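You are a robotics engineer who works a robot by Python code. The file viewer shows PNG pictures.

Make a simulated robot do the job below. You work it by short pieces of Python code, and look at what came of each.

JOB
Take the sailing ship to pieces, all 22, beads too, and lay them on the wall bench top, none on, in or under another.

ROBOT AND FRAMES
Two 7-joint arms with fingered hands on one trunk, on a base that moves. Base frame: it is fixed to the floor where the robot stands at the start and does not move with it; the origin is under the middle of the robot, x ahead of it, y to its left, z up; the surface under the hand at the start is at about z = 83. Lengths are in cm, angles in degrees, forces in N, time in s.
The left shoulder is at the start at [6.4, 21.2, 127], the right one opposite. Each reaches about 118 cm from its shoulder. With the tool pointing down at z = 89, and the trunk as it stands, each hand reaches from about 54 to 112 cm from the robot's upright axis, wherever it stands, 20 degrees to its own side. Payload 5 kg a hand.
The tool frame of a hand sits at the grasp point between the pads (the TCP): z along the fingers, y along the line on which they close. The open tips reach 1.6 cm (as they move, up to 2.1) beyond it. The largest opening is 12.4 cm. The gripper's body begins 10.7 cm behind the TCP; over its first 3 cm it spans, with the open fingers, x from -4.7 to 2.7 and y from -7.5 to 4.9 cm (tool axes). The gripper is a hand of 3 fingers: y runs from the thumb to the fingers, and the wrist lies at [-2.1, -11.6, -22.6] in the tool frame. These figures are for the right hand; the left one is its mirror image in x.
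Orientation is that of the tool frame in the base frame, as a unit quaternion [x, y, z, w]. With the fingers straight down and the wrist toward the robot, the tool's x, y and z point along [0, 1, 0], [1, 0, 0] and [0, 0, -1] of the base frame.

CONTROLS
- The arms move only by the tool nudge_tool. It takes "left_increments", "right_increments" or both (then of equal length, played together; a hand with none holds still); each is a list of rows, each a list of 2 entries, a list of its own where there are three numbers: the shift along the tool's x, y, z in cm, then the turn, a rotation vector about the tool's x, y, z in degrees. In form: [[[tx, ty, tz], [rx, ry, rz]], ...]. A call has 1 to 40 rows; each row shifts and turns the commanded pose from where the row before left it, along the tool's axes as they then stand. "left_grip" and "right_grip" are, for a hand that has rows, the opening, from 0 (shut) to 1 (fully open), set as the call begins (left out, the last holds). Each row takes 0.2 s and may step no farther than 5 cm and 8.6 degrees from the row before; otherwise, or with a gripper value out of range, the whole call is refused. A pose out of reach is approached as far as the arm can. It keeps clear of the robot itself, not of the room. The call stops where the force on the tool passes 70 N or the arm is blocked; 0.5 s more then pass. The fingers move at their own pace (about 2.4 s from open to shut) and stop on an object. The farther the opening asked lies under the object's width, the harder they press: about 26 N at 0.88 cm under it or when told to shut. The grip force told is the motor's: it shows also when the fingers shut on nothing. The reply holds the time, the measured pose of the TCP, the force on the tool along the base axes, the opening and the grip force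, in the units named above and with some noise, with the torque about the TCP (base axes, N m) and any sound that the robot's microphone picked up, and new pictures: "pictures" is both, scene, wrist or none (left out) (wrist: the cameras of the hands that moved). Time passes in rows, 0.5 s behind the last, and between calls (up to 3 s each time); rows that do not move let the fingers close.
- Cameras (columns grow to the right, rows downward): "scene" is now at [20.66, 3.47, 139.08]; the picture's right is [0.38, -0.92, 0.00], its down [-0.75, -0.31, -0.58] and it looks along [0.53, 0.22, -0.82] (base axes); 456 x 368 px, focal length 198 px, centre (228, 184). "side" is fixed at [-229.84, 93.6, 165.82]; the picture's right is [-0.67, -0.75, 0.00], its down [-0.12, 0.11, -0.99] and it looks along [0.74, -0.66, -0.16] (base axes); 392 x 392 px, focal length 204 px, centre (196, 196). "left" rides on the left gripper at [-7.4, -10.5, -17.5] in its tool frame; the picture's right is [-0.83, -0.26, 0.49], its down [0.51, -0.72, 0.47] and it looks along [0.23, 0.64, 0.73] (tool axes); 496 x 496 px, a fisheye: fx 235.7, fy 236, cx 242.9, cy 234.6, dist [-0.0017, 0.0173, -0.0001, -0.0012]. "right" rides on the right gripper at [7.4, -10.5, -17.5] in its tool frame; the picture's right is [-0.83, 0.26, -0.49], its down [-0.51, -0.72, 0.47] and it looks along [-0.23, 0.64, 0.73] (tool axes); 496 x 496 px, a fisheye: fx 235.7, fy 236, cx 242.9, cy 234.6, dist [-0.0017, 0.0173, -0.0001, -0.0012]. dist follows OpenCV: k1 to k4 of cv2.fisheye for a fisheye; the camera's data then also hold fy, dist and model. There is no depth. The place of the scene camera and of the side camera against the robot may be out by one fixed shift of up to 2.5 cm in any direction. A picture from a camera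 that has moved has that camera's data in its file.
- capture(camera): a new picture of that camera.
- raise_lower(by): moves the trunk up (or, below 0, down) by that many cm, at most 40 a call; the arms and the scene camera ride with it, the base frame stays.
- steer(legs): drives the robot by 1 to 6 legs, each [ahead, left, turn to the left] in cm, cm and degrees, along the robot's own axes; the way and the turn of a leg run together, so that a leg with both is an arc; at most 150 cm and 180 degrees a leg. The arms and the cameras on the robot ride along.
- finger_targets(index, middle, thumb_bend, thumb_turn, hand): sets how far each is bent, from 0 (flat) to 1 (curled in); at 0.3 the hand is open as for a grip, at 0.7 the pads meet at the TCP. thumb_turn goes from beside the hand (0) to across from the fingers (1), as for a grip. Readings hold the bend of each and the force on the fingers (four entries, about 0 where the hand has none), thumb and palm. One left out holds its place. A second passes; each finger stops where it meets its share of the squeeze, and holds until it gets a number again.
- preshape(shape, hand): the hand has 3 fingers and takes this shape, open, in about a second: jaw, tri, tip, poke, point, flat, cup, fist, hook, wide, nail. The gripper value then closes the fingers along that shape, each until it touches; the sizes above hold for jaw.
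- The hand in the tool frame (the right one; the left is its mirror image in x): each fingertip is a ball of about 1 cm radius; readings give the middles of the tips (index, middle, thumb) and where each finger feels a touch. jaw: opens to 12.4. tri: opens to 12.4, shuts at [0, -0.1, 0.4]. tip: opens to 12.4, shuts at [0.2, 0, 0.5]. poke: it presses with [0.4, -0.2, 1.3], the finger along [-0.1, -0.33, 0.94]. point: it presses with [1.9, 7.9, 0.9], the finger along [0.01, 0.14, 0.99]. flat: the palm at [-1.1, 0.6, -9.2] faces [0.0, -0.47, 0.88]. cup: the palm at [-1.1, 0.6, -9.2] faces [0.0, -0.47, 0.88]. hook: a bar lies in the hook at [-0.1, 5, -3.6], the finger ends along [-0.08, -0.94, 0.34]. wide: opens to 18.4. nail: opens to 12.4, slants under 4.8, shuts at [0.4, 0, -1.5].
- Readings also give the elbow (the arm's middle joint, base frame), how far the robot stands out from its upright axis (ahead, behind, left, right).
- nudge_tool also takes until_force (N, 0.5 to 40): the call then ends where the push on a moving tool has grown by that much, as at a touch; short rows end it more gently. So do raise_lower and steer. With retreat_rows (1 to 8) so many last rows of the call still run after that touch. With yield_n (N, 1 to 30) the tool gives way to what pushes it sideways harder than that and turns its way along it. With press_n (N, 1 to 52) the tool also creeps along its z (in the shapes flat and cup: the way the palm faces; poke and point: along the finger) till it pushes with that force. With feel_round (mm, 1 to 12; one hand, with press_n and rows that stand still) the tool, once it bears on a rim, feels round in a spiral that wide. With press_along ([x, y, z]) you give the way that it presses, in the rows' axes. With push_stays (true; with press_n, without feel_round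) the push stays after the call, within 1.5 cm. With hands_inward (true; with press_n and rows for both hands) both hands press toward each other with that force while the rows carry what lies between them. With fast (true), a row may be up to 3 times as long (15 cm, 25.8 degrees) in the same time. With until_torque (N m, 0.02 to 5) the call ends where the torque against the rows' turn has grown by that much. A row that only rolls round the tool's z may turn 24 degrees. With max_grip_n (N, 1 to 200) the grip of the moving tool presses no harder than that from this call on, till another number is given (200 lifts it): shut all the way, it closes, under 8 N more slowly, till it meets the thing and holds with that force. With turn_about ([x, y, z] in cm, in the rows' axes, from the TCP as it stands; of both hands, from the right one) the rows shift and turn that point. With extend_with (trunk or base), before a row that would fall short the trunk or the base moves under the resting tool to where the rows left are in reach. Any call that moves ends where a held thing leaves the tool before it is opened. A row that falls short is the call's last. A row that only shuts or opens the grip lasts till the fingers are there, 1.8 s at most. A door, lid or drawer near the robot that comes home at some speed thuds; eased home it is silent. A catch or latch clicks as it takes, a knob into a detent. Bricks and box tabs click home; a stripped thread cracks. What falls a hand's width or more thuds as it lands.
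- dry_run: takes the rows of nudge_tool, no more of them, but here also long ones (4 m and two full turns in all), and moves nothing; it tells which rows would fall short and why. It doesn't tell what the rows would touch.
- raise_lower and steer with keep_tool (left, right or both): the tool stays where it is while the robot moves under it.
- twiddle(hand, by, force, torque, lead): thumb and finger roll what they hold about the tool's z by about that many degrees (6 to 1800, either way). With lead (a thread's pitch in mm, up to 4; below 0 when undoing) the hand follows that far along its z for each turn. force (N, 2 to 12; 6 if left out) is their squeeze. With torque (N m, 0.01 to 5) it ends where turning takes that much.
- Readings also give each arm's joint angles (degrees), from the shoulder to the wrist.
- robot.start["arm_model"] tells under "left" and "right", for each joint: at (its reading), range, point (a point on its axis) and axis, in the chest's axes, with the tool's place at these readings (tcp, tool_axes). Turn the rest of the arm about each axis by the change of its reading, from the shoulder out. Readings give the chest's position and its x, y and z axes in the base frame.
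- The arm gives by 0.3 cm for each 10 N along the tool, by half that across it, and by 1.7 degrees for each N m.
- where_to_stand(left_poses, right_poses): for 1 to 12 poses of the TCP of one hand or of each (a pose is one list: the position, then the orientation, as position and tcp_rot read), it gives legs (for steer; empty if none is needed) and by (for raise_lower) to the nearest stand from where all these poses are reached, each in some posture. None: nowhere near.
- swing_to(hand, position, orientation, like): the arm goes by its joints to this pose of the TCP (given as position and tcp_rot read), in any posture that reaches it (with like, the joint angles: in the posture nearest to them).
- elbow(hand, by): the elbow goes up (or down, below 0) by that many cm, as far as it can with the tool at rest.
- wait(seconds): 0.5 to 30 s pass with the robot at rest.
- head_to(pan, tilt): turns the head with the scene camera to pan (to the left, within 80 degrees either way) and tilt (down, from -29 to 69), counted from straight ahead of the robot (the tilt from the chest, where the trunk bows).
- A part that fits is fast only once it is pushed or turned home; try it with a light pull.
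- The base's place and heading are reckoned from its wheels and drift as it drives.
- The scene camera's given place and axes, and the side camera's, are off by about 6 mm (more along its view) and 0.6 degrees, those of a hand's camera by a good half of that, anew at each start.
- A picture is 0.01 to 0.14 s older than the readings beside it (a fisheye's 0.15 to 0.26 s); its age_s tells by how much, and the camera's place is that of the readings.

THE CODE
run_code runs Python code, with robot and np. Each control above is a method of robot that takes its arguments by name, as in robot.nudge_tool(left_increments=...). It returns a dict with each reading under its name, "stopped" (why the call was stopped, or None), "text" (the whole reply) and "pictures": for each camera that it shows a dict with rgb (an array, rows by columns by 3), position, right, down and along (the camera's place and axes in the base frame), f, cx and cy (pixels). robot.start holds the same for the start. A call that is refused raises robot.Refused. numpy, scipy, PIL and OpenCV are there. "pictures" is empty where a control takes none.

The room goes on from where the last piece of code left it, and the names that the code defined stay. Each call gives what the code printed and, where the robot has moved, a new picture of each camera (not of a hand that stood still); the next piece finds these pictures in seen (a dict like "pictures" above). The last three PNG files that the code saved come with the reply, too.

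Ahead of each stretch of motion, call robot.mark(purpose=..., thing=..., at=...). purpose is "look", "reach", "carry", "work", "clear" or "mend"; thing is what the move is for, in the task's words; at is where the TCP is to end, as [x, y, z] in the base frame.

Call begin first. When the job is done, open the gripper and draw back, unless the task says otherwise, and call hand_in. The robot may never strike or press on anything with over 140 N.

Request:
begin()

```text
The code runs in /workdir/runs/start0.
time_s: 0.0
left_position: [66.53, 47.87, 114.22]
left_tcp_rot: [0.707, 0.708, 0.0, 0.0]
left_ft_force: [-0.2, 0.4, -0.2]
left_wrist_torque: [0.03, -0.03, 0.01]
left_finger_gap: 12.32
left_grasp_force: 0.1
left_shape: jaw
left_bend: [0.3, 0.3, 0.3, 0.97]
left_finger forces: [0.0, 0.0, 0.1, 0.0, 0.1, 0.1]
left_fingertips: [[-0.9, 7.14, 0.34], [1.63, 7.08, 0.53], [-0.07, -7.14, 0.26]]
left_joint angles: [58.0, 58.8, -1.3, 112.4, 59.2, -97.1, 19.9]
left_elbow: [22.73, 61.95, 108.05]
right_position: [64.1, -18.27, 115.76]
right_tcp_rot: [0.707, 0.707, 0.001, 0.001]
right_ft_force: [-0.5, 0.0, -0.5]
right_wrist_torque: [-0.02, 0.0, -0.01]
right_finger_gap: 12.34
right_grasp_force: 0.1
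right_shape: jaw
right_bend: [0.3, 0.3, 0.3, 0.97]
right_finger forces: [0.0, 0.1, 0.1, 0.0, 0.0, 0.0]
right_fingertips: [[0.9, 7.03, 0.41], [-1.64, 7.22, 0.52], [-0.03, -7.2, 0.24]]
right_joint angles: [89.0, 48.0, -42.9, 127.3, -124.1, 105.8, -122.4]
right_elbow: [38.03, -55.26, 114.67]
trunk travel left (down, up): [-46.2, 10.2]
robot x, y, heading: [0.1, -0.08, -0.0]
stands out: [76.0, 26.0, 71.3, 64.3]
chest position: [4.55, -0.03, 127.75]
chest axes: [[0.9102, 0.0, -0.4142], [0.0, 1.0, 0.0], [0.4142, 0.0, 0.9102]]
head pan, tilt: [22.6, 54.6]
at 0 s; pictures: scene, right, left, side
```

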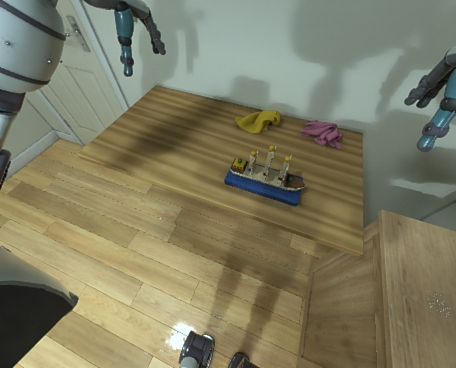

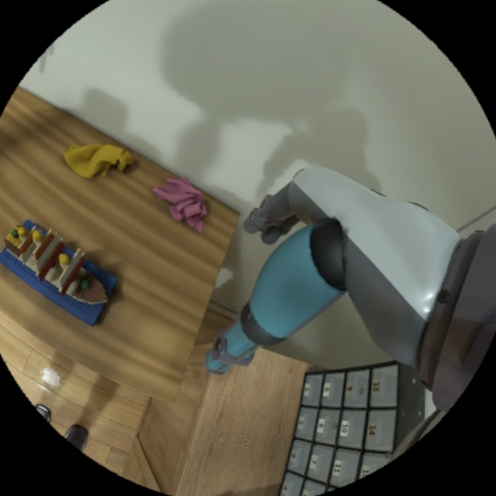

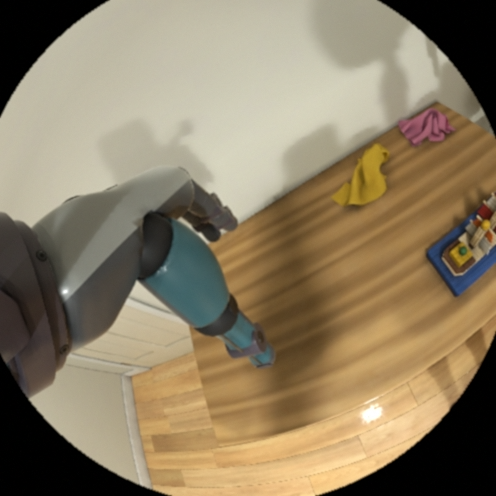

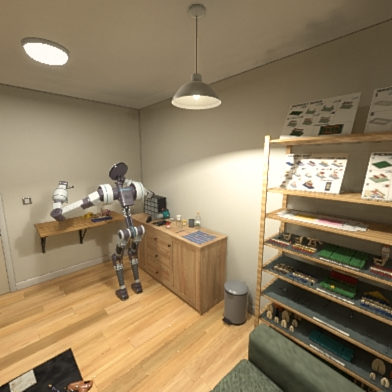

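```python
from PIL import Image
import cv2, json
print(robot.start.keys())
P=robot.start['pictures']
for k,v in P.items():
    print(k,{a:(b if a!='rgb' else b.shape) for a,b in v.items()})
def crop(p,box,s,name):
    im=Image.fromarray(np.asarray(p['rgb']).astype(np.uint8)).crop(box)
    im=im.resize((int(im.width*s),int(im.height*s)),Image.LANCZOS); im.save(name)
crop(P['scene'],(210,130,320,220),9,'a.png')
crop(P['right'],(0,205,130,335),8,'b.png')
crop(P['left'],(410,180,496,305),8,'c.png')
print(robot.start['arm_model'])
print(robot.start['text'])
```

```text
dict_keys(['stopped', 'text', 'time_s', 'left_position', 'left_tcp_rot', 'left_ft_force', 'left_wrist_torque', 'left_finger_gap', 'left_grasp_force', 'left_shape', 'left_bend', 'left_finger forces', 'left_fingertips', 'left_joint angles', 'left_elbow', 'right_position', 'right_tcp_rot', 'right_ft_force', 'right_wrist_torque', 'right_finger_gap', 'right_grasp_force', 'right_shape', 'right_bend', 'right_finger forces', 'right_fingertips', 'right_joint angles', 'right_elbow', 'trunk travel left (down, up)', 'robot x, y, heading', 'stands out', 'chest position', 'chest axes', 'head pan, tilt', 'pictures', 'arm_model'])
scene {'position': array([ 20.66,   3.47, 139.08]), 'right': array([ 0.3841, -0.9233,  0.    ]), 'down': array([-0.7529, -0.3132, -0.5788]), 'along': array([ 0.5344,  0.2223, -0.8155]), 'f': 197.6, 'cx': 228.0, 'cy': 184.0, 'age_s': 0.022, 'rgb': (368, 456, 3)}
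right {'position': array([ 53.47, -10.79, 133.23]), 'right': array([ 0.261 , -0.8295,  0.4938]), 'down': array([-0.721 , -0.5076, -0.4716]), 'along': array([ 0.6419, -0.2329, -0.7306]), 'f': 235.7, 'cx': 242.9, 'cy': 234.6, 'fy': 236.0, 'dist': array([-0.0017,  0.0173, -0.0001, -0.0012]), 'model': 'fisheye', 'age_s': 0.229, 'rgb': (496, 496, 3)}
left {'position': array([ 56.02,  40.48, 131.9 ]), 'right': array([-0.263 , -0.83  , -0.4918]), 'down': array([-0.7214,  0.5077, -0.4709]), 'along': array([ 0.6405,  0.2309, -0.7323]), 'f': 235.7, 'cx': 242.9, 'cy': 234.6, 'fy': 236.0, 'dist': array([-0.0017,  0.0173, -0.0001, -0.0012]), 'model': 'fisheye', 'age_s': 0.244, 'rgb': (496, 496, 3)}
side {'position': array([-229.84,   93.6 ,  165.82]), 'right': array([-0.6663, -0.7457,  0.    ]), 'down': array([-0.1229,  0.1098, -0.9863]), 'along': array([ 0.7355, -0.6572, -0.1647]), 'f': 204.4, 'cx': 196.0, 'cy': 196.0, 'age_s': 0.052, 'rgb': (392, 392, 3)}
{'left': {'at': [58.01, 58.84, -1.28, 112.42, 59.25, -97.13, 19.88], 'range': [[-66.0, 170.0], [-23.0, 147.0], [-147.0, 147.0], [2.0, 144.0], [-164.0, 164.0], [-115.0, 115.0], [-172.0, 172.0]], 'point': [[2.0, 12.79, 0.0], [2.0, 21.17, 0.0], [8.3, 33.45, -3.93], [24.95, 62.07, -10.1], [31.92, 60.13, 2.56], [42.04, 50.01, 28.96], [46.87, 50.01, 26.33]], 'axis': [[0.0, -1.0, 0.0], [0.5297, 0.0, 0.8482], [-0.4388, -0.8558, 0.274], [0.7139, -0.5172, -0.4721], [-0.3371, 0.337, -0.8791], [-0.1624, -0.9406, -0.2983], [-0.8784, 0.0001, 0.478]], 'slides': [False, False, False, False, False, False, False], 'tcp': [61.92, 47.88, 13.22], 'tool_axes': [[-0.0002, 1.0, -0.0005], [0.9104, 0.0004, 0.4138], [0.4138, -0.0003, -0.9104]]}, 'right': {'at': [89.0, 48.03, -42.92, 127.35, -124.08, 105.77, -122.36], 'range': [[-66.0, 170.0], [-23.0, 147.0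], [-147.0, 147.0], [2.0, 144.0], [-164.0, 164.0], [-115.0, 115.0], [-172.0, 172.0]], 'point': [[2.0, -12.8, 0.0], [2.0, -21.17, 0.0], [11.6, -31.84, -0.17], [35.85, -55.1, 2.04], [38.99, -44.75, 11.81], [39.2, -20.33, 29.29], [44.03, -20.33, 26.67]], 'axis': [[0.0, -1.0, 0.0], [-0.0175, 0.0, -0.9998], [0.6687, -0.7435, -0.0117], [-0.5325, -0.4898, 0.6903], [0.0069, 0.813, 0.5822], [-0.4027, 0.5351, -0.7426], [0.879, -0.0002, -0.4768]], 'slides': [False, False, False, False, False, False, False], 'tcp': [59.09, -18.2, 13.58], 'tool_axes': [[0.0001, 1.0, -0.0003], [0.9098, 0.0, 0.415], [0.415, -0.0003, -0.9098]]}}
time_s: 0.0
left_position: [66.53, 47.87, 114.22]
left_tcp_rot: [0.707, 0.708, 0.0, 0.0]
left_ft_force: [-0.2, 0.4, -0.2]
left_wrist_torque: [0.03, -0.03, 0.01]
left_finger_gap: 12.32
left_grasp_force: 0.1
left_shape: jaw
left_bend: [0.3, 0.3, 0.3, 0.97]
left_finger forces: [0.0, 0.0, 0.1, 0.0, 0.1, 0.1]
left_fingertips: [[-0.9, 7.14, 0.34], [1.63, 7.08, 0.53], [-0.07, -7.14, 0.26]]
left_joint angles: [58.0, 58.8, -1.3, 112.4, 59.2, -97.1, 19.9]
left_elbow: [22.73, 61.95, 108.05]
right_position: [64.1, -18.27, 115.76]
right_tcp_rot: [0.707, 0.707, 0.001, 0.001]
right_ft_force: [-0.5, 0.0, -0.5]
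right_wrist_torque: [-0.02, 0.0, -0.01]
right_finger_gap: 12.34
right_grasp_force: 0.1
right_shape: jaw
right_bend: [0.3, 0.3, 0.3, 0.97]
right_finger forces: [0.0, 0.1, 0.1, 0.0, 0.0, 0.0]
right_fingertips: [[0.9, 7.03, 0.41], [-1.64, 7.22, 0.52], [-0.03, -7.2, 0.24]]
right_joint angles: [89.0, 48.0, -42.9, 127.3, -124.1, 105.8, -122.4]
right_elbow: [38.03, -55.26, 114.67]
trunk travel left (down, up): [-46.2, 10.2]
robot x, y, heading: [0.1, -0.08, -0.0]
stands out: [76.0, 26.0, 71.3, 64.3]
chest position: [4.55, -0.03, 127.75]
chest axes: [[0.9102, 0.0, -0.4142], [0.0, 1.0, 0.0], [0.4142, 0.0, 0.9102]]
head pan, tilt: [22.6, 54.6]
at 0 s; pictures: a.png, b.png, c.png
```

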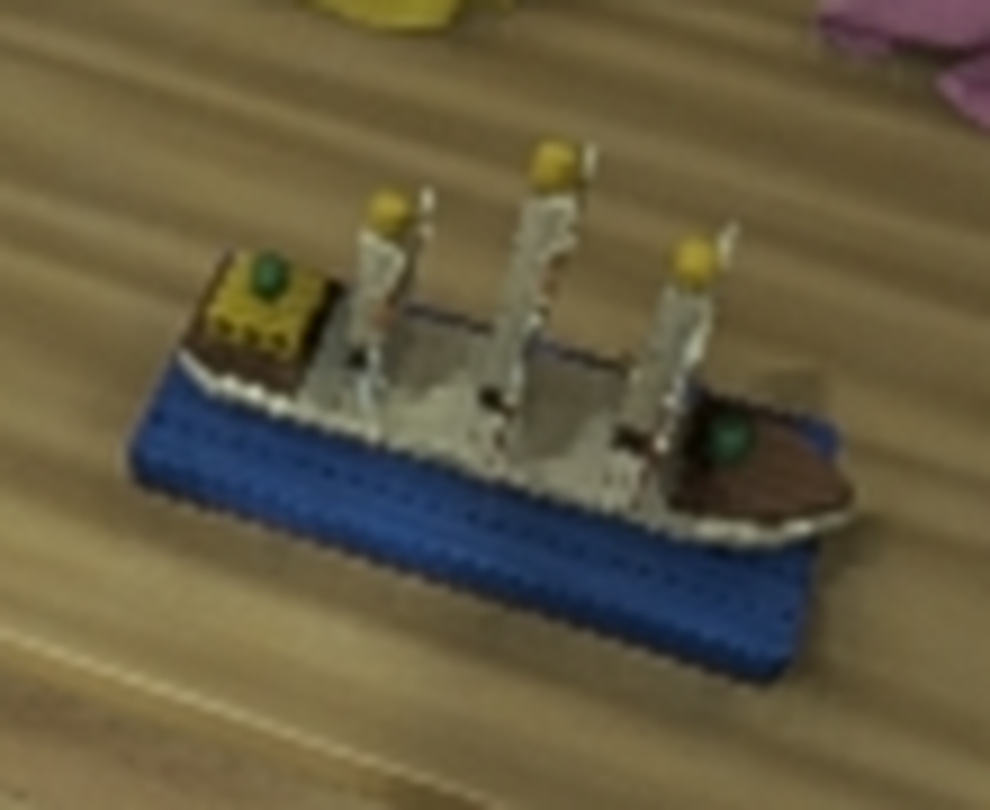

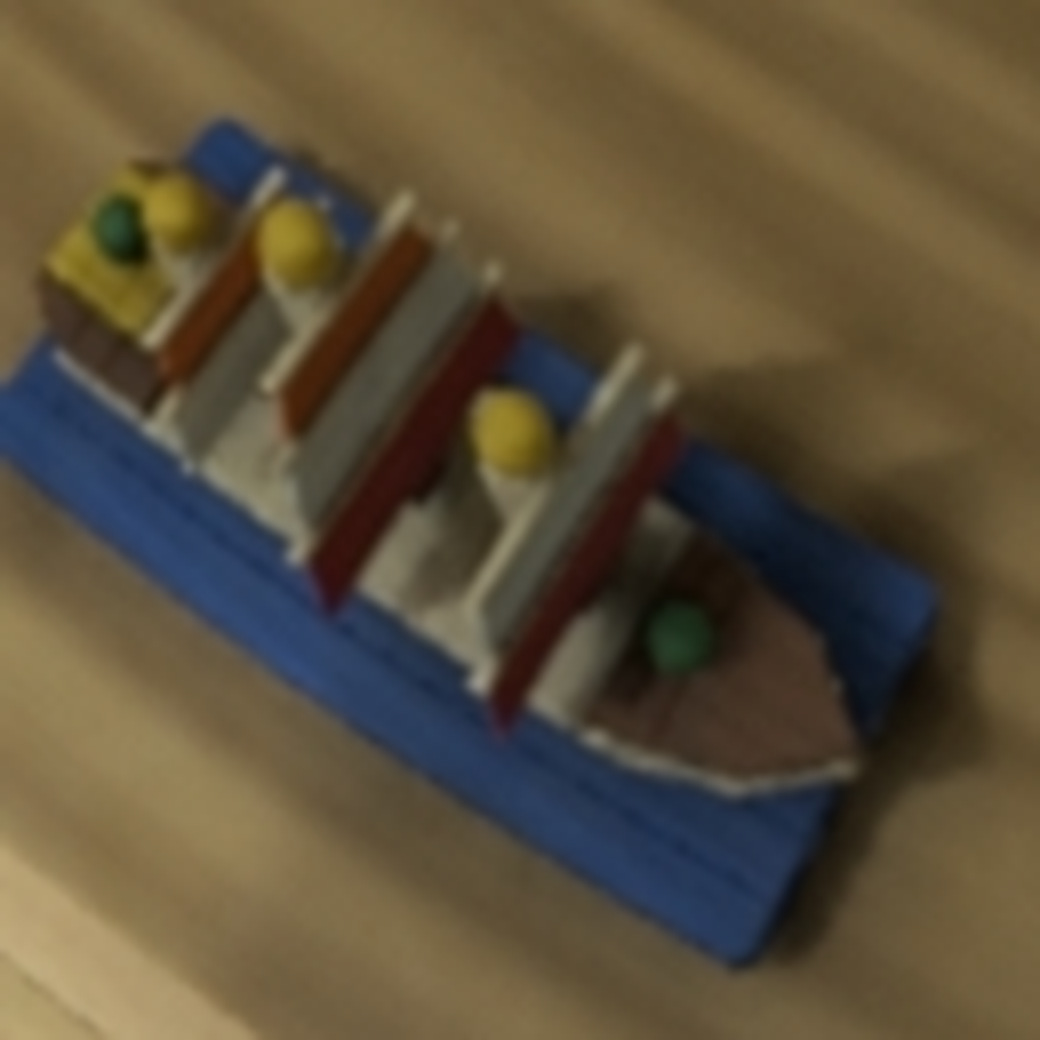

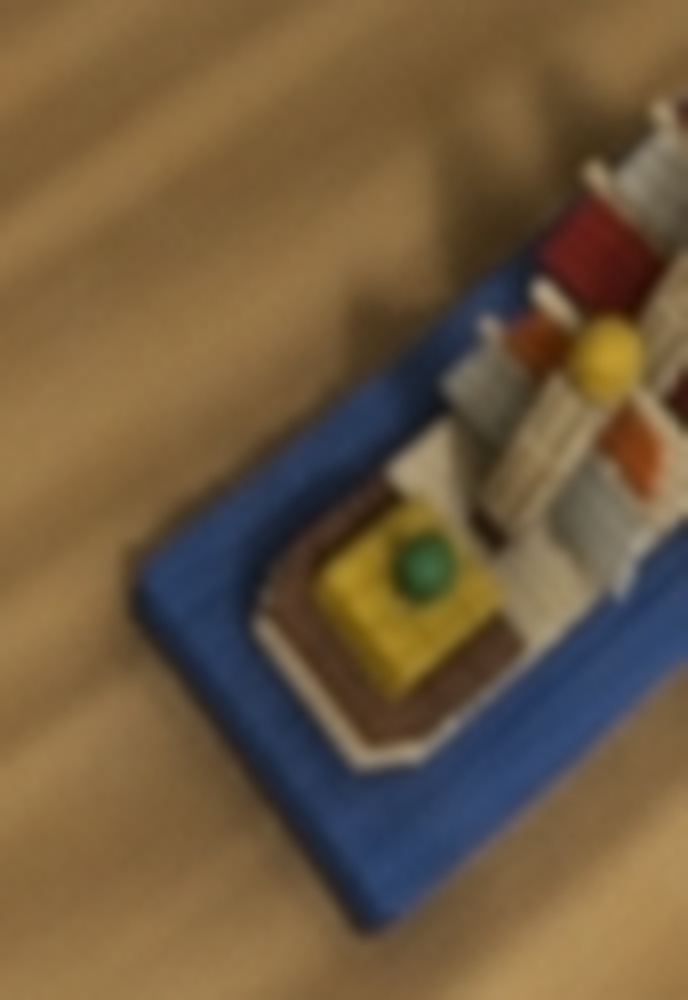

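```python
from scipy.spatial.transform import Rotation as Rot
from PIL import ImageDraw
np.set_printoptions(precision=2,suppress=True,linewidth=160)
def ray(p,u,v):
    R=np.array([p['right'],p['down'],p['along']],float).T
    if p.get('model')=='fisheye':
        x=(u-p['cx'])/p['f']; y=(v-p['cy'])/p['fy']; td=np.hypot(x,y); th=td; k=p['dist']
        for _ in range(20):
            th=td/(1+k[0]*th**2+k[1]*th**4+k[2]*th**6+k[3]*th**8)
        d=np.array([np.sin(th)*x/max(td,1e-9),np.sin(th)*y/max(td,1e-9),np.cos(th)])
    else:
        d=np.array([(u-p['cx'])/p['f'],(v-p['cy'])/p['f'],1.])
    d=R@d
    return np.array(p['position'],float),d/np.linalg.norm(d)
def proj(p,X):
    R=np.array([p['right'],p['down'],p['along']],float)
    c=(np.asarray(X,float)-p['position'])@R.T
    if p.get('model')=='fisheye':
        r=np.hypot(c[...,0],c[...,1]); th=np.arctan2(r,c[...,2]); k=p['dist']
        td=th*(1+k[0]*th**2+k[1]*th**4+k[2]*th**6+k[3]*th**8)
        return np.stack([p['cx']+p['f']*td*c[...,0]/np.maximum(r,1e-9),p['cy']+p['fy']*td*c[...,1]/np.maximum(r,1e-9)],-1)
    return np.stack([p['cx']+p['f']*c[...,0]/c[...,2],p['cy']+p['f']*c[...,1]/c[...,2]],-1)
def onz(p,u,v,z):
    o,d=ray(p,u,v); return o+d*(z-o[2])/d[2]
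def tri(obs):
    A=np.zeros((3,3));b=np.zeros(3);rs=[]
    for p,u,v in obs:
        o,d=ray(p,u,v);M=np.eye(3)-np.outer(d,d);A+=M;b+=M@o;rs.append((o,M))
    X=np.linalg.solve(A,b)
    return X,np.array([np.linalg.norm(M@(X-o)) for o,M in rs])
def cap(cam,n=6):
    ps=[robot.capture(camera=cam)['pictures'][cam] for _ in range(n)]
    p=dict(ps[-1]); p['rgb']=np.mean([np.asarray(q['rgb'],float) for q in ps],0)
    for k in ('position','right','down','along'): p[k]=np.mean([q[k] for q in ps],0)
    return p
S0=cap('scene');R0=cap('right');L0=cap('left')
def sc(x,y): return (S0,210+x/9-.5,130+y/9-.5)
def rc(x,y): return (R0,0+x/8-.5,205+y/8-.5)
def lc(x,y): return (L0,410+x/8-.5,180+y/8-.5)
print('green stern',tri([sc(268,275),rc(122,228),lc(424,567)]),tri([rc(122,228),lc(424,567)]))
print('yellow stern',tri([sc(388,212),rc(178,214),lc(606,358)]),tri([rc(178,214),lc(606,358)]))
print('yellow mid',tri([sc(553,165),rc(298,243)]))
print('yellow bow',tri([sc(695,260),rc(514,433)]))
print('green bow',tri([sc(729,437),rc(680,637)]))
print('bow tip',tri([sc(855,492),rc(860,755)]))
print('base corner far stern',tri([rc(225,120),lc(140,580)]))
print('base corner near bow',tri([sc(790,650),rc(742,958)]))
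print('base corner near stern',tri([sc(130,450),lc(372,922)]))
print('table far right corner',tri([(S0,363,133),(R0,240,212),(L0,438,102)]))
for n,(u,v) in dict(fl=(157,85),fr=(363,133),nr=(363,254),nl=(79,152)).items(): print(n,onz(S0,u,v,83))
print('cloths',onz(S0,258,122,84),onz(S0,323,134,84))
crop(S0,(0,0,456,368),2.5,'a.png')
SD=cap('side');crop(SD,(20,150,240,320),5,'b.png')
```

```text
green stern (array([62.11, 17.03, 91.22]), array([0.26, 0.43, 0.34])) (array([62.06, 17.19, 91.19]), array([0.36, 0.36]))
yellow stern (array([62.17, 12.98, 95.99]), array([0.24, 0.42, 0.33])) (array([62.13, 13.15, 95.97]), array([0.35, 0.35]))
yellow mid (array([ 61.76,   7.77, 100.49]), array([0., 0.]))
yellow bow (array([61.91,  2.84, 98.15]), array([0.01, 0.01]))
green bow (array([62.04, -0.21, 90.42]), array([0., 0.]))
bow tip (array([62.22, -4.86, 89.32]), array([0.09, 0.09]))
base corner far stern (array([67.26, 20.69, 85.6 ]), array([0.28, 0.28]))
base corner near bow (array([56.98, -4.41, 86.66]), array([0.06, 0.06]))
base corner near stern (array([57.32, 20.34, 84.81]), array([0.13, 0.13]))
table far right corner (array([104.03, -23.66,  83.18]), array([0.41, 0.6 , 0.36]))
fl [103.21  79.34  83.  ]
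fr [104.1  -24.12  83.  ]
nr [ 49.79 -25.07  83.  ]
nl [49.15 78.78 83.  ]
cloths [92.69 19.14 84.  ] [95.54 -8.25 84.  ]
at 0 s; pictures: a.png, b.png
```

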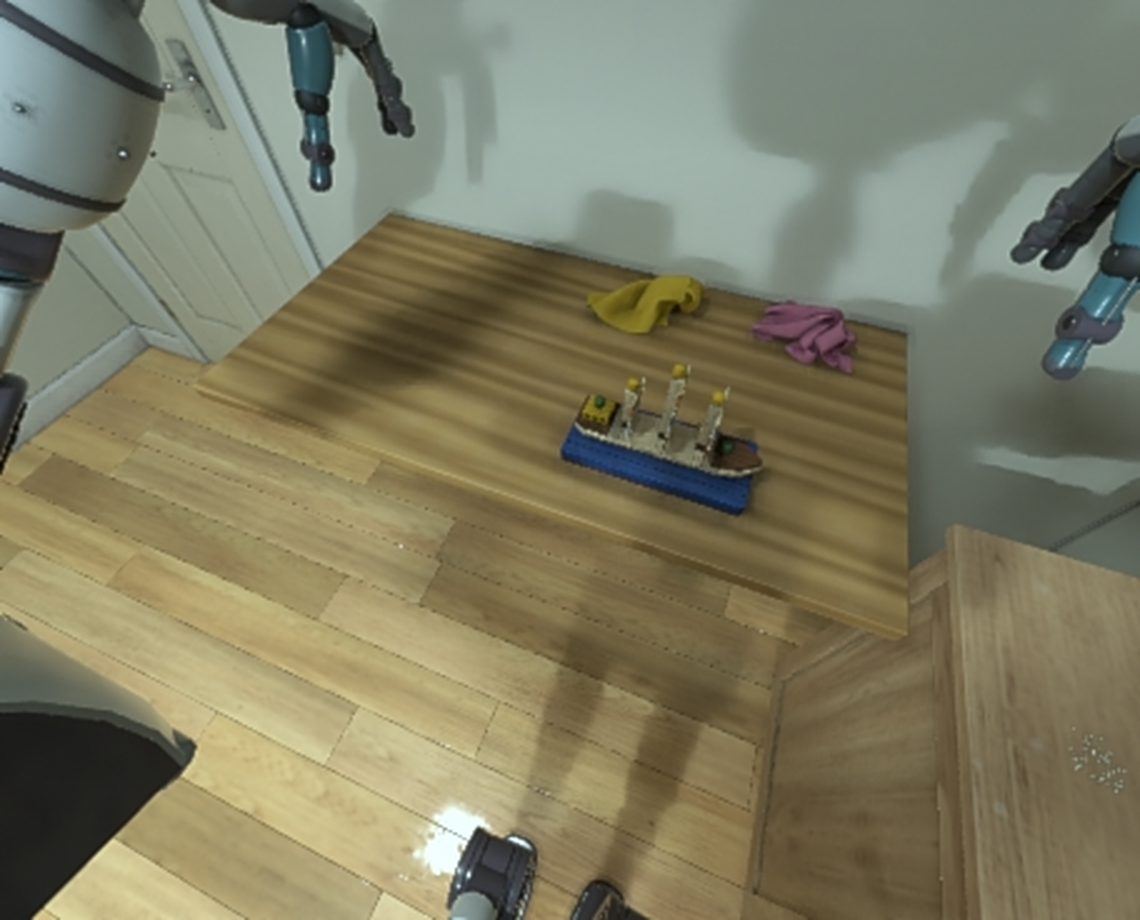

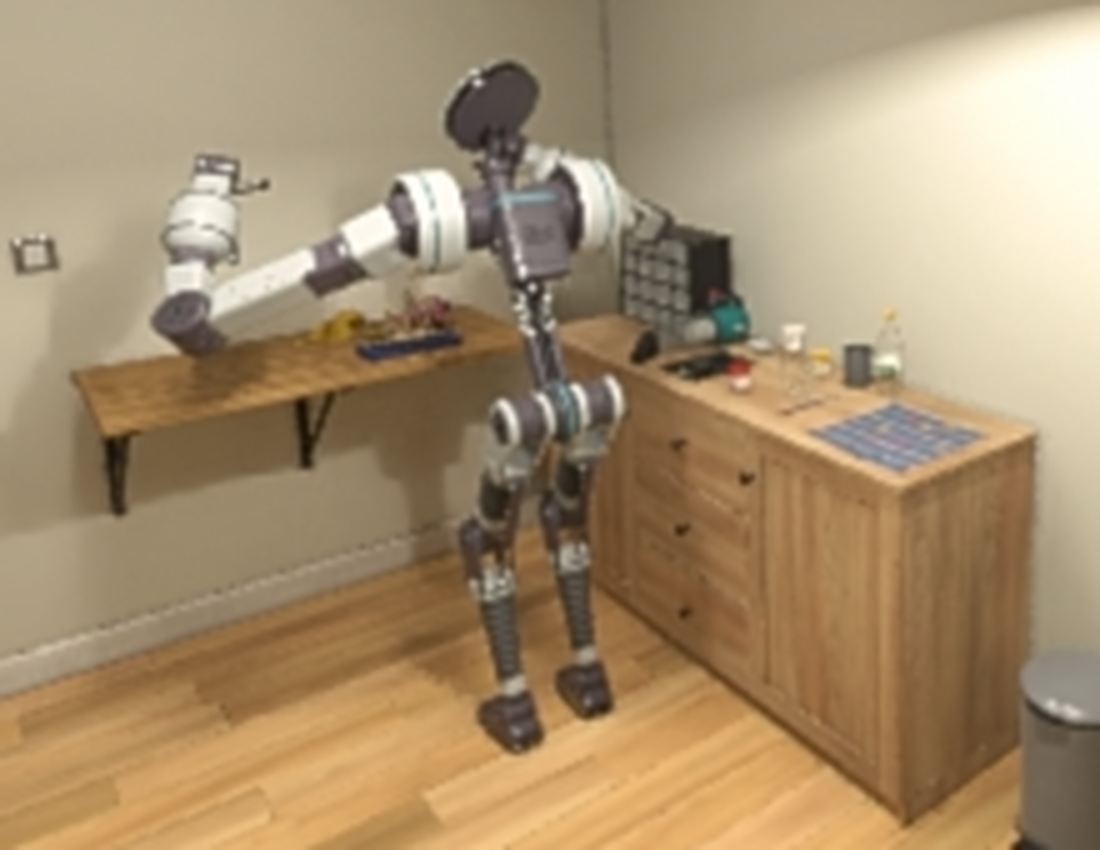

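```python
def crop(p,box,s,name,gain=1.0,gamma=1.0,sharp=0):
    a=np.asarray(p['rgb'],np.float32)
    x0,y0,x1,y1=[int(v) for v in box]
    pad=200
    a=np.pad(a,((pad,pad),(pad,pad),(0,0)))[y0+pad:y1+pad,x0+pad:x1+pad]
    a=cv2.resize(a,None,fx=s,fy=s,interpolation=cv2.INTER_CUBIC)
    if sharp: a=a+sharp*(a-cv2.GaussianBlur(a,(0,0),s*1.0))
    a=255*np.clip(a*gain/255,0,1)**gamma
    im=Image.fromarray(a.astype(np.uint8))
    if name: im.save(name)
    return im
S0=cap('scene',16);R0=cap('right',16);L0=cap('left',16)
crop(S0,(215,135,315,215),11,'a.png',1.3,.8,.6)
crop(R0,(0,205,130,335),8,'b.png',1.4,.8,1.2)
crop(L0,(410,180,496,305),8,'c.png',1.3,.8,1.2)
```

```text
at 0 s; pictures: a.png, b.png, c.png
```

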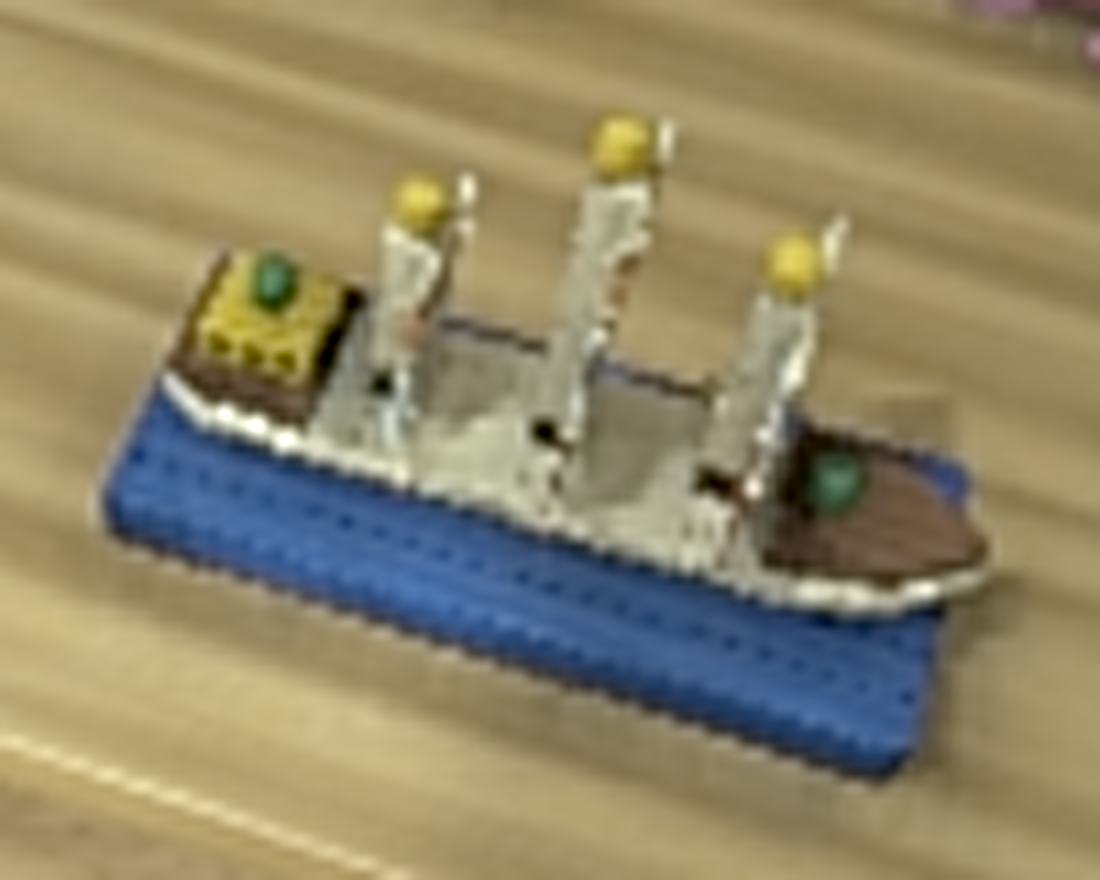

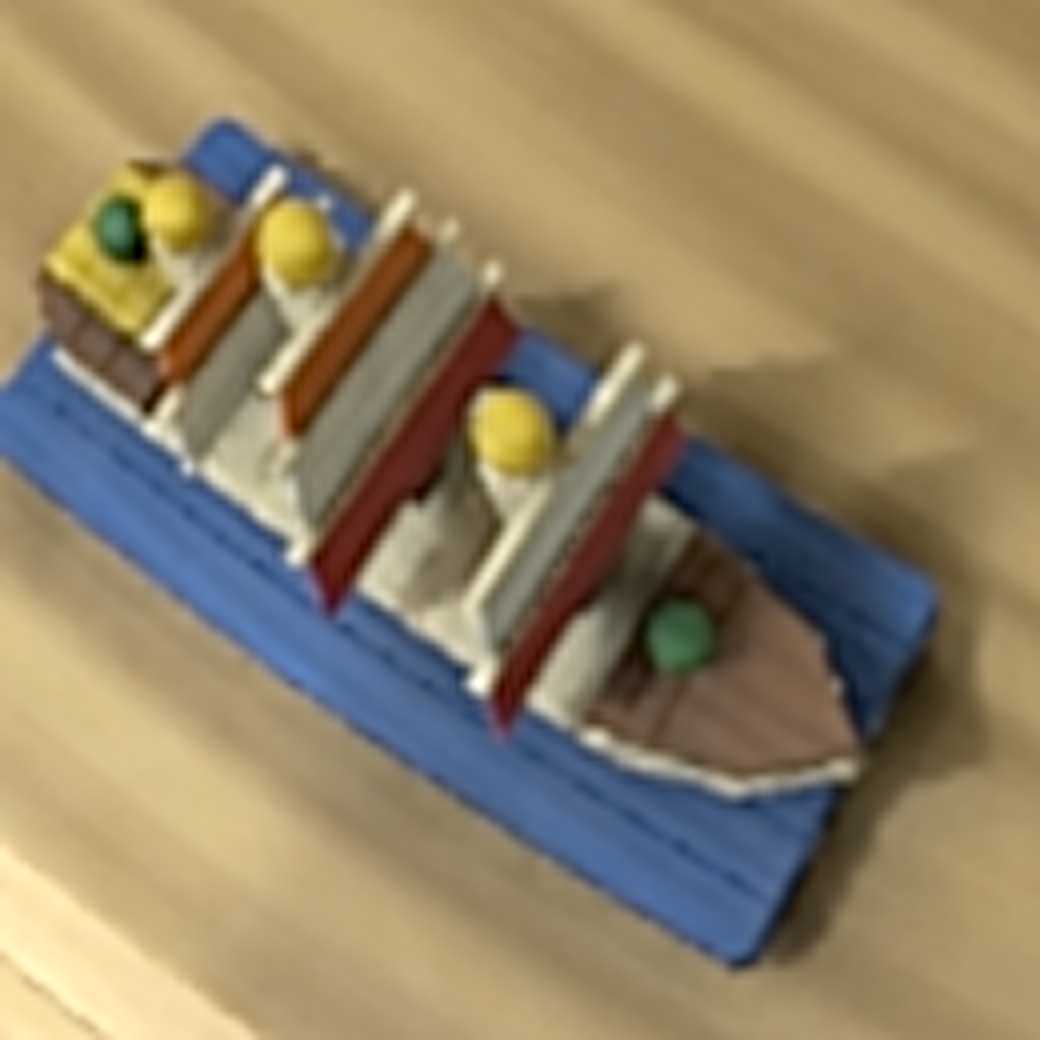

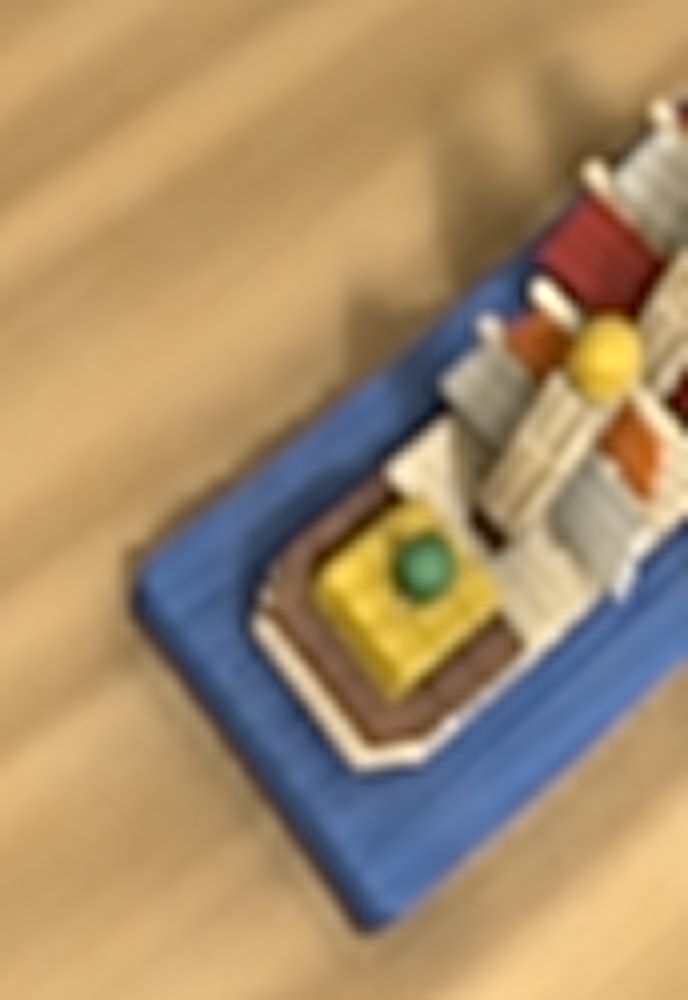

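```python
def ortho(p,x0,x1,y0,y1,z,s,name=None,grid=5,gain=1.2,gamma=.85,sharp=0):
    # picture: up = +x, right = -y
    H=int((x1-x0)*s);W=int((y1-y0)*s)
    xs=x1-(np.arange(H)+.5)/s; ys=y1-(np.arange(W)+.5)/s
    X=np.stack(list(np.meshgrid(xs,ys,indexing='ij'))+[np.full((H,W),z)],-1)
    uv=proj(p,X).astype(np.float32)
    src=np.asarray(p['rgb'],np.float32)
    if sharp: src=src+sharp*(src-cv2.GaussianBlur(src,(0,0),1.0))
    a=cv2.remap(src,uv[...,0],uv[...,1],cv2.INTER_CUBIC)
    a=255*np.clip(a*gain/255,0,1)**gamma
    im=Image.fromarray(a.astype(np.uint8)); d=ImageDraw.Draw(im,'RGBA')
    if grid:
        for x in np.arange(np.ceil(x0/grid)*grid,x1,grid):
            d.line([(0,(x1-x)*s),(W,(x1-x)*s)],fill=(255,255,255,60)); d.text((2,(x1-x)*s),'%g'%x,fill=(255,0,0,255))
        for y in np.arange(np.ceil(y0/grid)*grid,y1,grid):
            d.line([((y1-y)*s,0),((y1-y)*s,H)],fill=(255,255,255,60)); d.text(((y1-y)*s+2,2),'%g'%y,fill=(255,0,0,255))
    if name: im.save(name)
    return im
ortho(S0,44,108,-30,85,83,10,'a.png')
ortho(R0,44,108,-30,45,83,12,'b.png')
ortho(L0,44,108,0,85,83,12,'c.png')
```

```text
at 0 s; pictures: a.png, b.png, c.png
```

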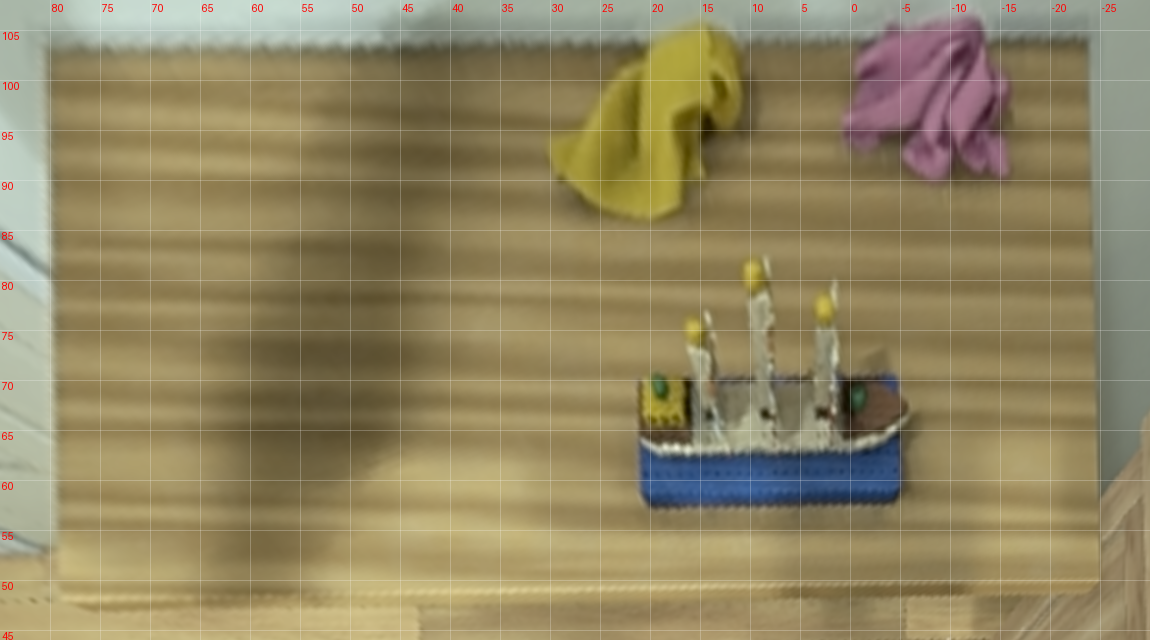

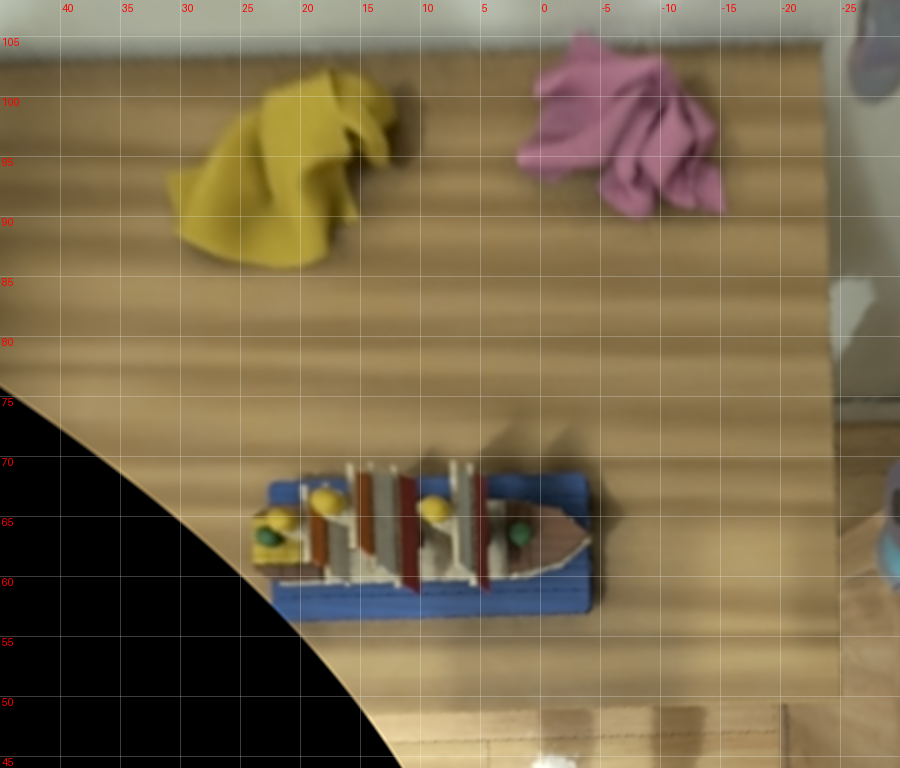

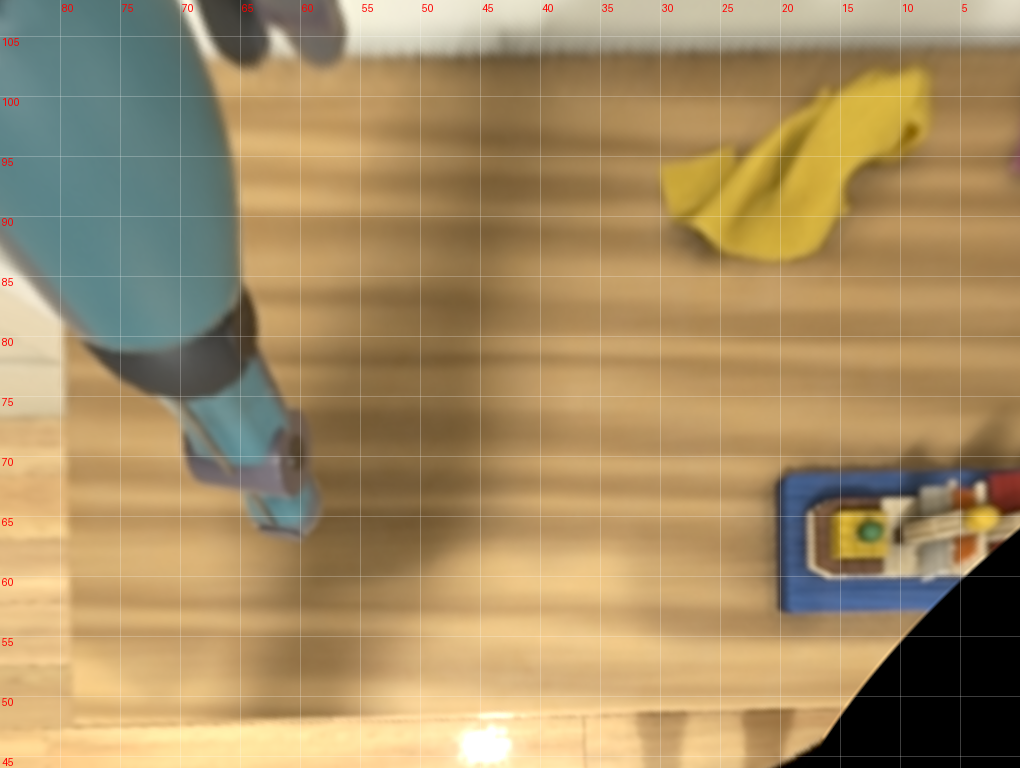

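```python
from scipy.spatial.transform import Slerp
DOWN=np.array([[0,1,0],[1,0,0],[0,0,-1.]])
def ori(yaw=0,tx=0,ty=0):
    # yaw about base z, after tilts about base x and base y
    return Rot.from_euler('z',yaw,degrees=True).as_matrix()@Rot.from_euler('x',tx,degrees=True).as_matrix()@Rot.from_euler('y',ty,degrees=True).as_matrix()@DOWN
ST=dict(robot.start); LOG=[]
def upd(r):
    global ST
    ST.update({k:v for k,v in r.items() if k!='pictures'}); LOG.append({k:v for k,v in r.items() if k!='pictures'}); return r
def pose(h): return np.array(ST[h+'_position'],float),Rot.from_quat(ST[h+'_tcp_rot']).as_matrix()
def show(h,r=None):
    r=r or ST
    p,R=pose(h)
    snd=[l for l in r['text'].split('\n') if 'sound' in l.lower() or 'heard' in l.lower()]
    print(h,'t',r['time_s'],'pos',p,'rot',Rot.from_matrix(R@DOWN.T).as_rotvec(degrees=True),'F',r[h+'_ft_force'],'T',r[h+'_wrist_torque'],'gap',r[h+'_finger_gap'],'grip',r[h+'_grasp_force'],'ff',r[h+'_finger forces'],'stop',r['stopped'],snd)
def dense(pts,rad):
    pts=[np.array(p,float) for p in pts]
    out=[pts[0]]
    for i in range(1,len(pts)-1):
        a,b,c=pts[i-1],pts[i],pts[i+1]
        la,lc=np.linalg.norm(a-b),np.linalg.norm(c-b)
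        if la<1e-6 or lc<1e-6: continue
        rr=rad[i-1] if hasattr(rad,'__len__') else rad
        r1=min(rr,la*(.5 if i>1 else 1)); r2=min(rr,lc*(.5 if i<len(pts)-2 else 1))
        p0=b+(a-b)/la*r1; p2=b+(c-b)/lc*r2
        for t in np.linspace(0,1,15): out.append((1-t)**2*p0+2*t*(1-t)*b+t*t*p2)
    out.append(pts[-1]); return np.array(out)
def plan(p0,R0,wps,R1=None,v=4.0,acc=1.2,rad=3,rot=(0,1),vend=None,v0=None,n=None,slow=None):
    R1=R0 if R1 is None else R1
    D=dense([p0]+list(wps),rad); s=np.r_[0,np.cumsum(np.linalg.norm(np.diff(D,axis=0),axis=1))]; L=s[-1]
    ang=np.degrees(Rot.from_matrix(R0.T@R1).magnitude())
    ss=np.linspace(0,max(L,1e-6),400)
    vv=np.minimum(v,np.minimum(np.sqrt(2*acc*(ss+.03)),np.sqrt(2*acc*(L-ss+.03))))
    if v0: vv=np.minimum(vv,np.sqrt(v0[0]**2+2*acc*np.maximum(0,ss-v0[1])))
    if vend: vv=np.minimum(vv,np.sqrt(vend[0]**2+2*acc*np.maximum(0,L-vend[1]-ss)))
    if ang>1 and L>1e-3:
        m=(ss>=rot[0]*L-1e-9)&(ss<=rot[1]*L+1e-9); vv[m]=np.minimum(vv[m],5.2*L*(rot[1]-rot[0])/ang)
    tt=np.r_[0,np.cumsum(np.diff(ss)/(.5*(vv[1:]+vv[:-1])))]
    N=n or max(1,int(np.ceil(tt[-1])),int(np.ceil(ang/5.2)))
    si=np.interp(np.arange(1,N+1)/N*tt[-1],tt,ss)
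    Ps=np.stack([np.interp(si,s,D[:,k]) for k in range(3)],1)
    fr=si/L if L>1e-3 else np.arange(1,N+1)/N
    u=np.clip((fr-rot[0])/(rot[1]-rot[0]),0,1); u=u*u*(3-2*u)
    Rs=Slerp([0,1],Rot.from_matrix([R0,R1]))(u).as_matrix()
    return Ps,Rs
def torows(p0,R0,Ps,Rs):
    rows=[];p,R=p0,R0
    for q,Q in zip(Ps,Rs):
        rows.append([[float(x) for x in R.T@(q-p)],[float(x) for x in Rot.from_matrix(R.T@Q).as_rotvec(degrees=True)]]);p,R=q,Q
    return rows
ZERO=[[0,0,0],[0,0,0]]
def mkrows(h,wps,R1=None,**kw):
    p0,R0=pose(h); return torows(p0,R0,*plan(p0,R0,wps,R1,**kw))
def go(h,wps,R1=None,grip=None,hold=0,pre=0,opts={},quiet=False,**kw):
    rows=[ZERO]*pre+mkrows(h,wps,R1,**kw)+[ZERO]*hold
    a={h+'_increments':rows}
    if grip is not None: a[h+'_grip']=grip
    r=upd(robot.nudge_tool(**a,**opts))
    if not quiet: show(h,r)
    return r
def dry(h,wps,R1=None,**kw):
    r=robot.dry_run(**{h+'_increments':mkrows(h,wps,R1,**kw)}); print(r['text'])
def mark(purpose,thing,at): robot.mark(purpose=purpose,thing=thing,at=[float(x) for x in at])
dry('left',[[62,24,107],[62,8,104],[62,3,90],[62,-3,88]],ori(),v=5,acc=5)
dry('right',[[62,-8,107],[62,8,104],[62,14,90],[62,20,88]],ori(),v=5,acc=5)
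mark('reach','bead on the main mast',[62,7.8,101])
r=upd(robot.preshape(shape='tip',hand='left')); print(r['text'])
r=go('left',[[63,24,107]],ori(),grip=0.35)
print(r['left_fingertips'])
L1=cap('left');crop(L1,(0,0,496,496),2,'a.png')
```

```text
every row is in reach
left fingertips at the last pose, as now bent (base frame): [[68.9, -3.9, 87.6], [68.9, -1.4, 87.5], [54.6, -3.0, 87.8]]
every row is in reach
right fingertips at the last pose, as now bent (base frame): [[69.0, 21.0, 87.5], [69.1, 18.5, 87.4], [54.7, 20.1, 87.8]]
time_s: 0.9
left_position: [66.52, 47.87, 114.23]
left_tcp_rot: [0.707, 0.708, 0.0, 0.0]
left_ft_force: [-0.6, -0.6, 0.0]
left_wrist_torque: [0.0, 0.0, 0.0]
left_finger_gap: 11.9
left_grasp_force: 0.1
left_shape: tip
left_bend: [0.32, 0.9, 0.3, 0.97]
left_finger forces: [0.0, 0.0, 0.0, 0.0, 0.0, 0.0]
left_fingertips: [[-0.08, 6.73, 0.45], [1.37, -0.37, -5.11], [-0.07, -7.14, 0.26]]
left_joint angles: [58.0, 58.8, -1.3, 112.4, 59.2, -97.1, 19.9]
left_elbow: [22.73, 61.95, 108.05]
right_position: [64.1, -18.27, 115.76]
right_tcp_rot: [0.707, 0.707, 0.001, 0.001]
right_ft_force: [0.2, 0.1, -1.1]
right_wrist_torque: [-0.03, 0.0, 0.02]
right_finger_gap: 12.34
right_grasp_force: 0.0
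right_shape: jaw
right_bend: [0.3, 0.3, 0.3, 0.97]
right_finger forces: [0.0, 0.0, 0.0, 0.0, 0.0, 0.0]
right_fingertips: [[0.9, 7.03, 0.41], [-1.64, 7.22, 0.52], [-0.03, -7.2, 0.24]]
right_joint angles: [89.0, 48.0, -42.9, 127.3, -124.1, 105.8, -122.4]
right_elbow: [38.03, -55.26, 114.67]
trunk travel left (down, up): [-46.2, 10.2]
robot x, y, heading: [0.1, -0.08, -0.0]
stands out: [74.4, 26.0, 71.3, 64.3]
chest position: [4.55, -0.03, 127.76]
chest axes: [[0.9102, 0.0, -0.4141], [0.0, 1.0, 0.0], [0.4141, 0.0, 0.9102]]
head pan, tilt: [22.6, 54.6]
left t 3.4 pos [ 63.04  23.78 107.  ] rot [ 0.08 -0.08  0.08] F [0.3, 0.2, 0.3] T [-0.01, 0.01, 0.01] gap 3.99 grip 0.1 ff [0.0, 0.0, 0.0, 0.0, 0.0, 0.0] stop None []
[[-0.1, 3.09, 0.61], [1.24, -0.43, -5.7], [0.02, -3.3, 0.47]]
at 3 s; pictures: scene, left, side, a.png
```

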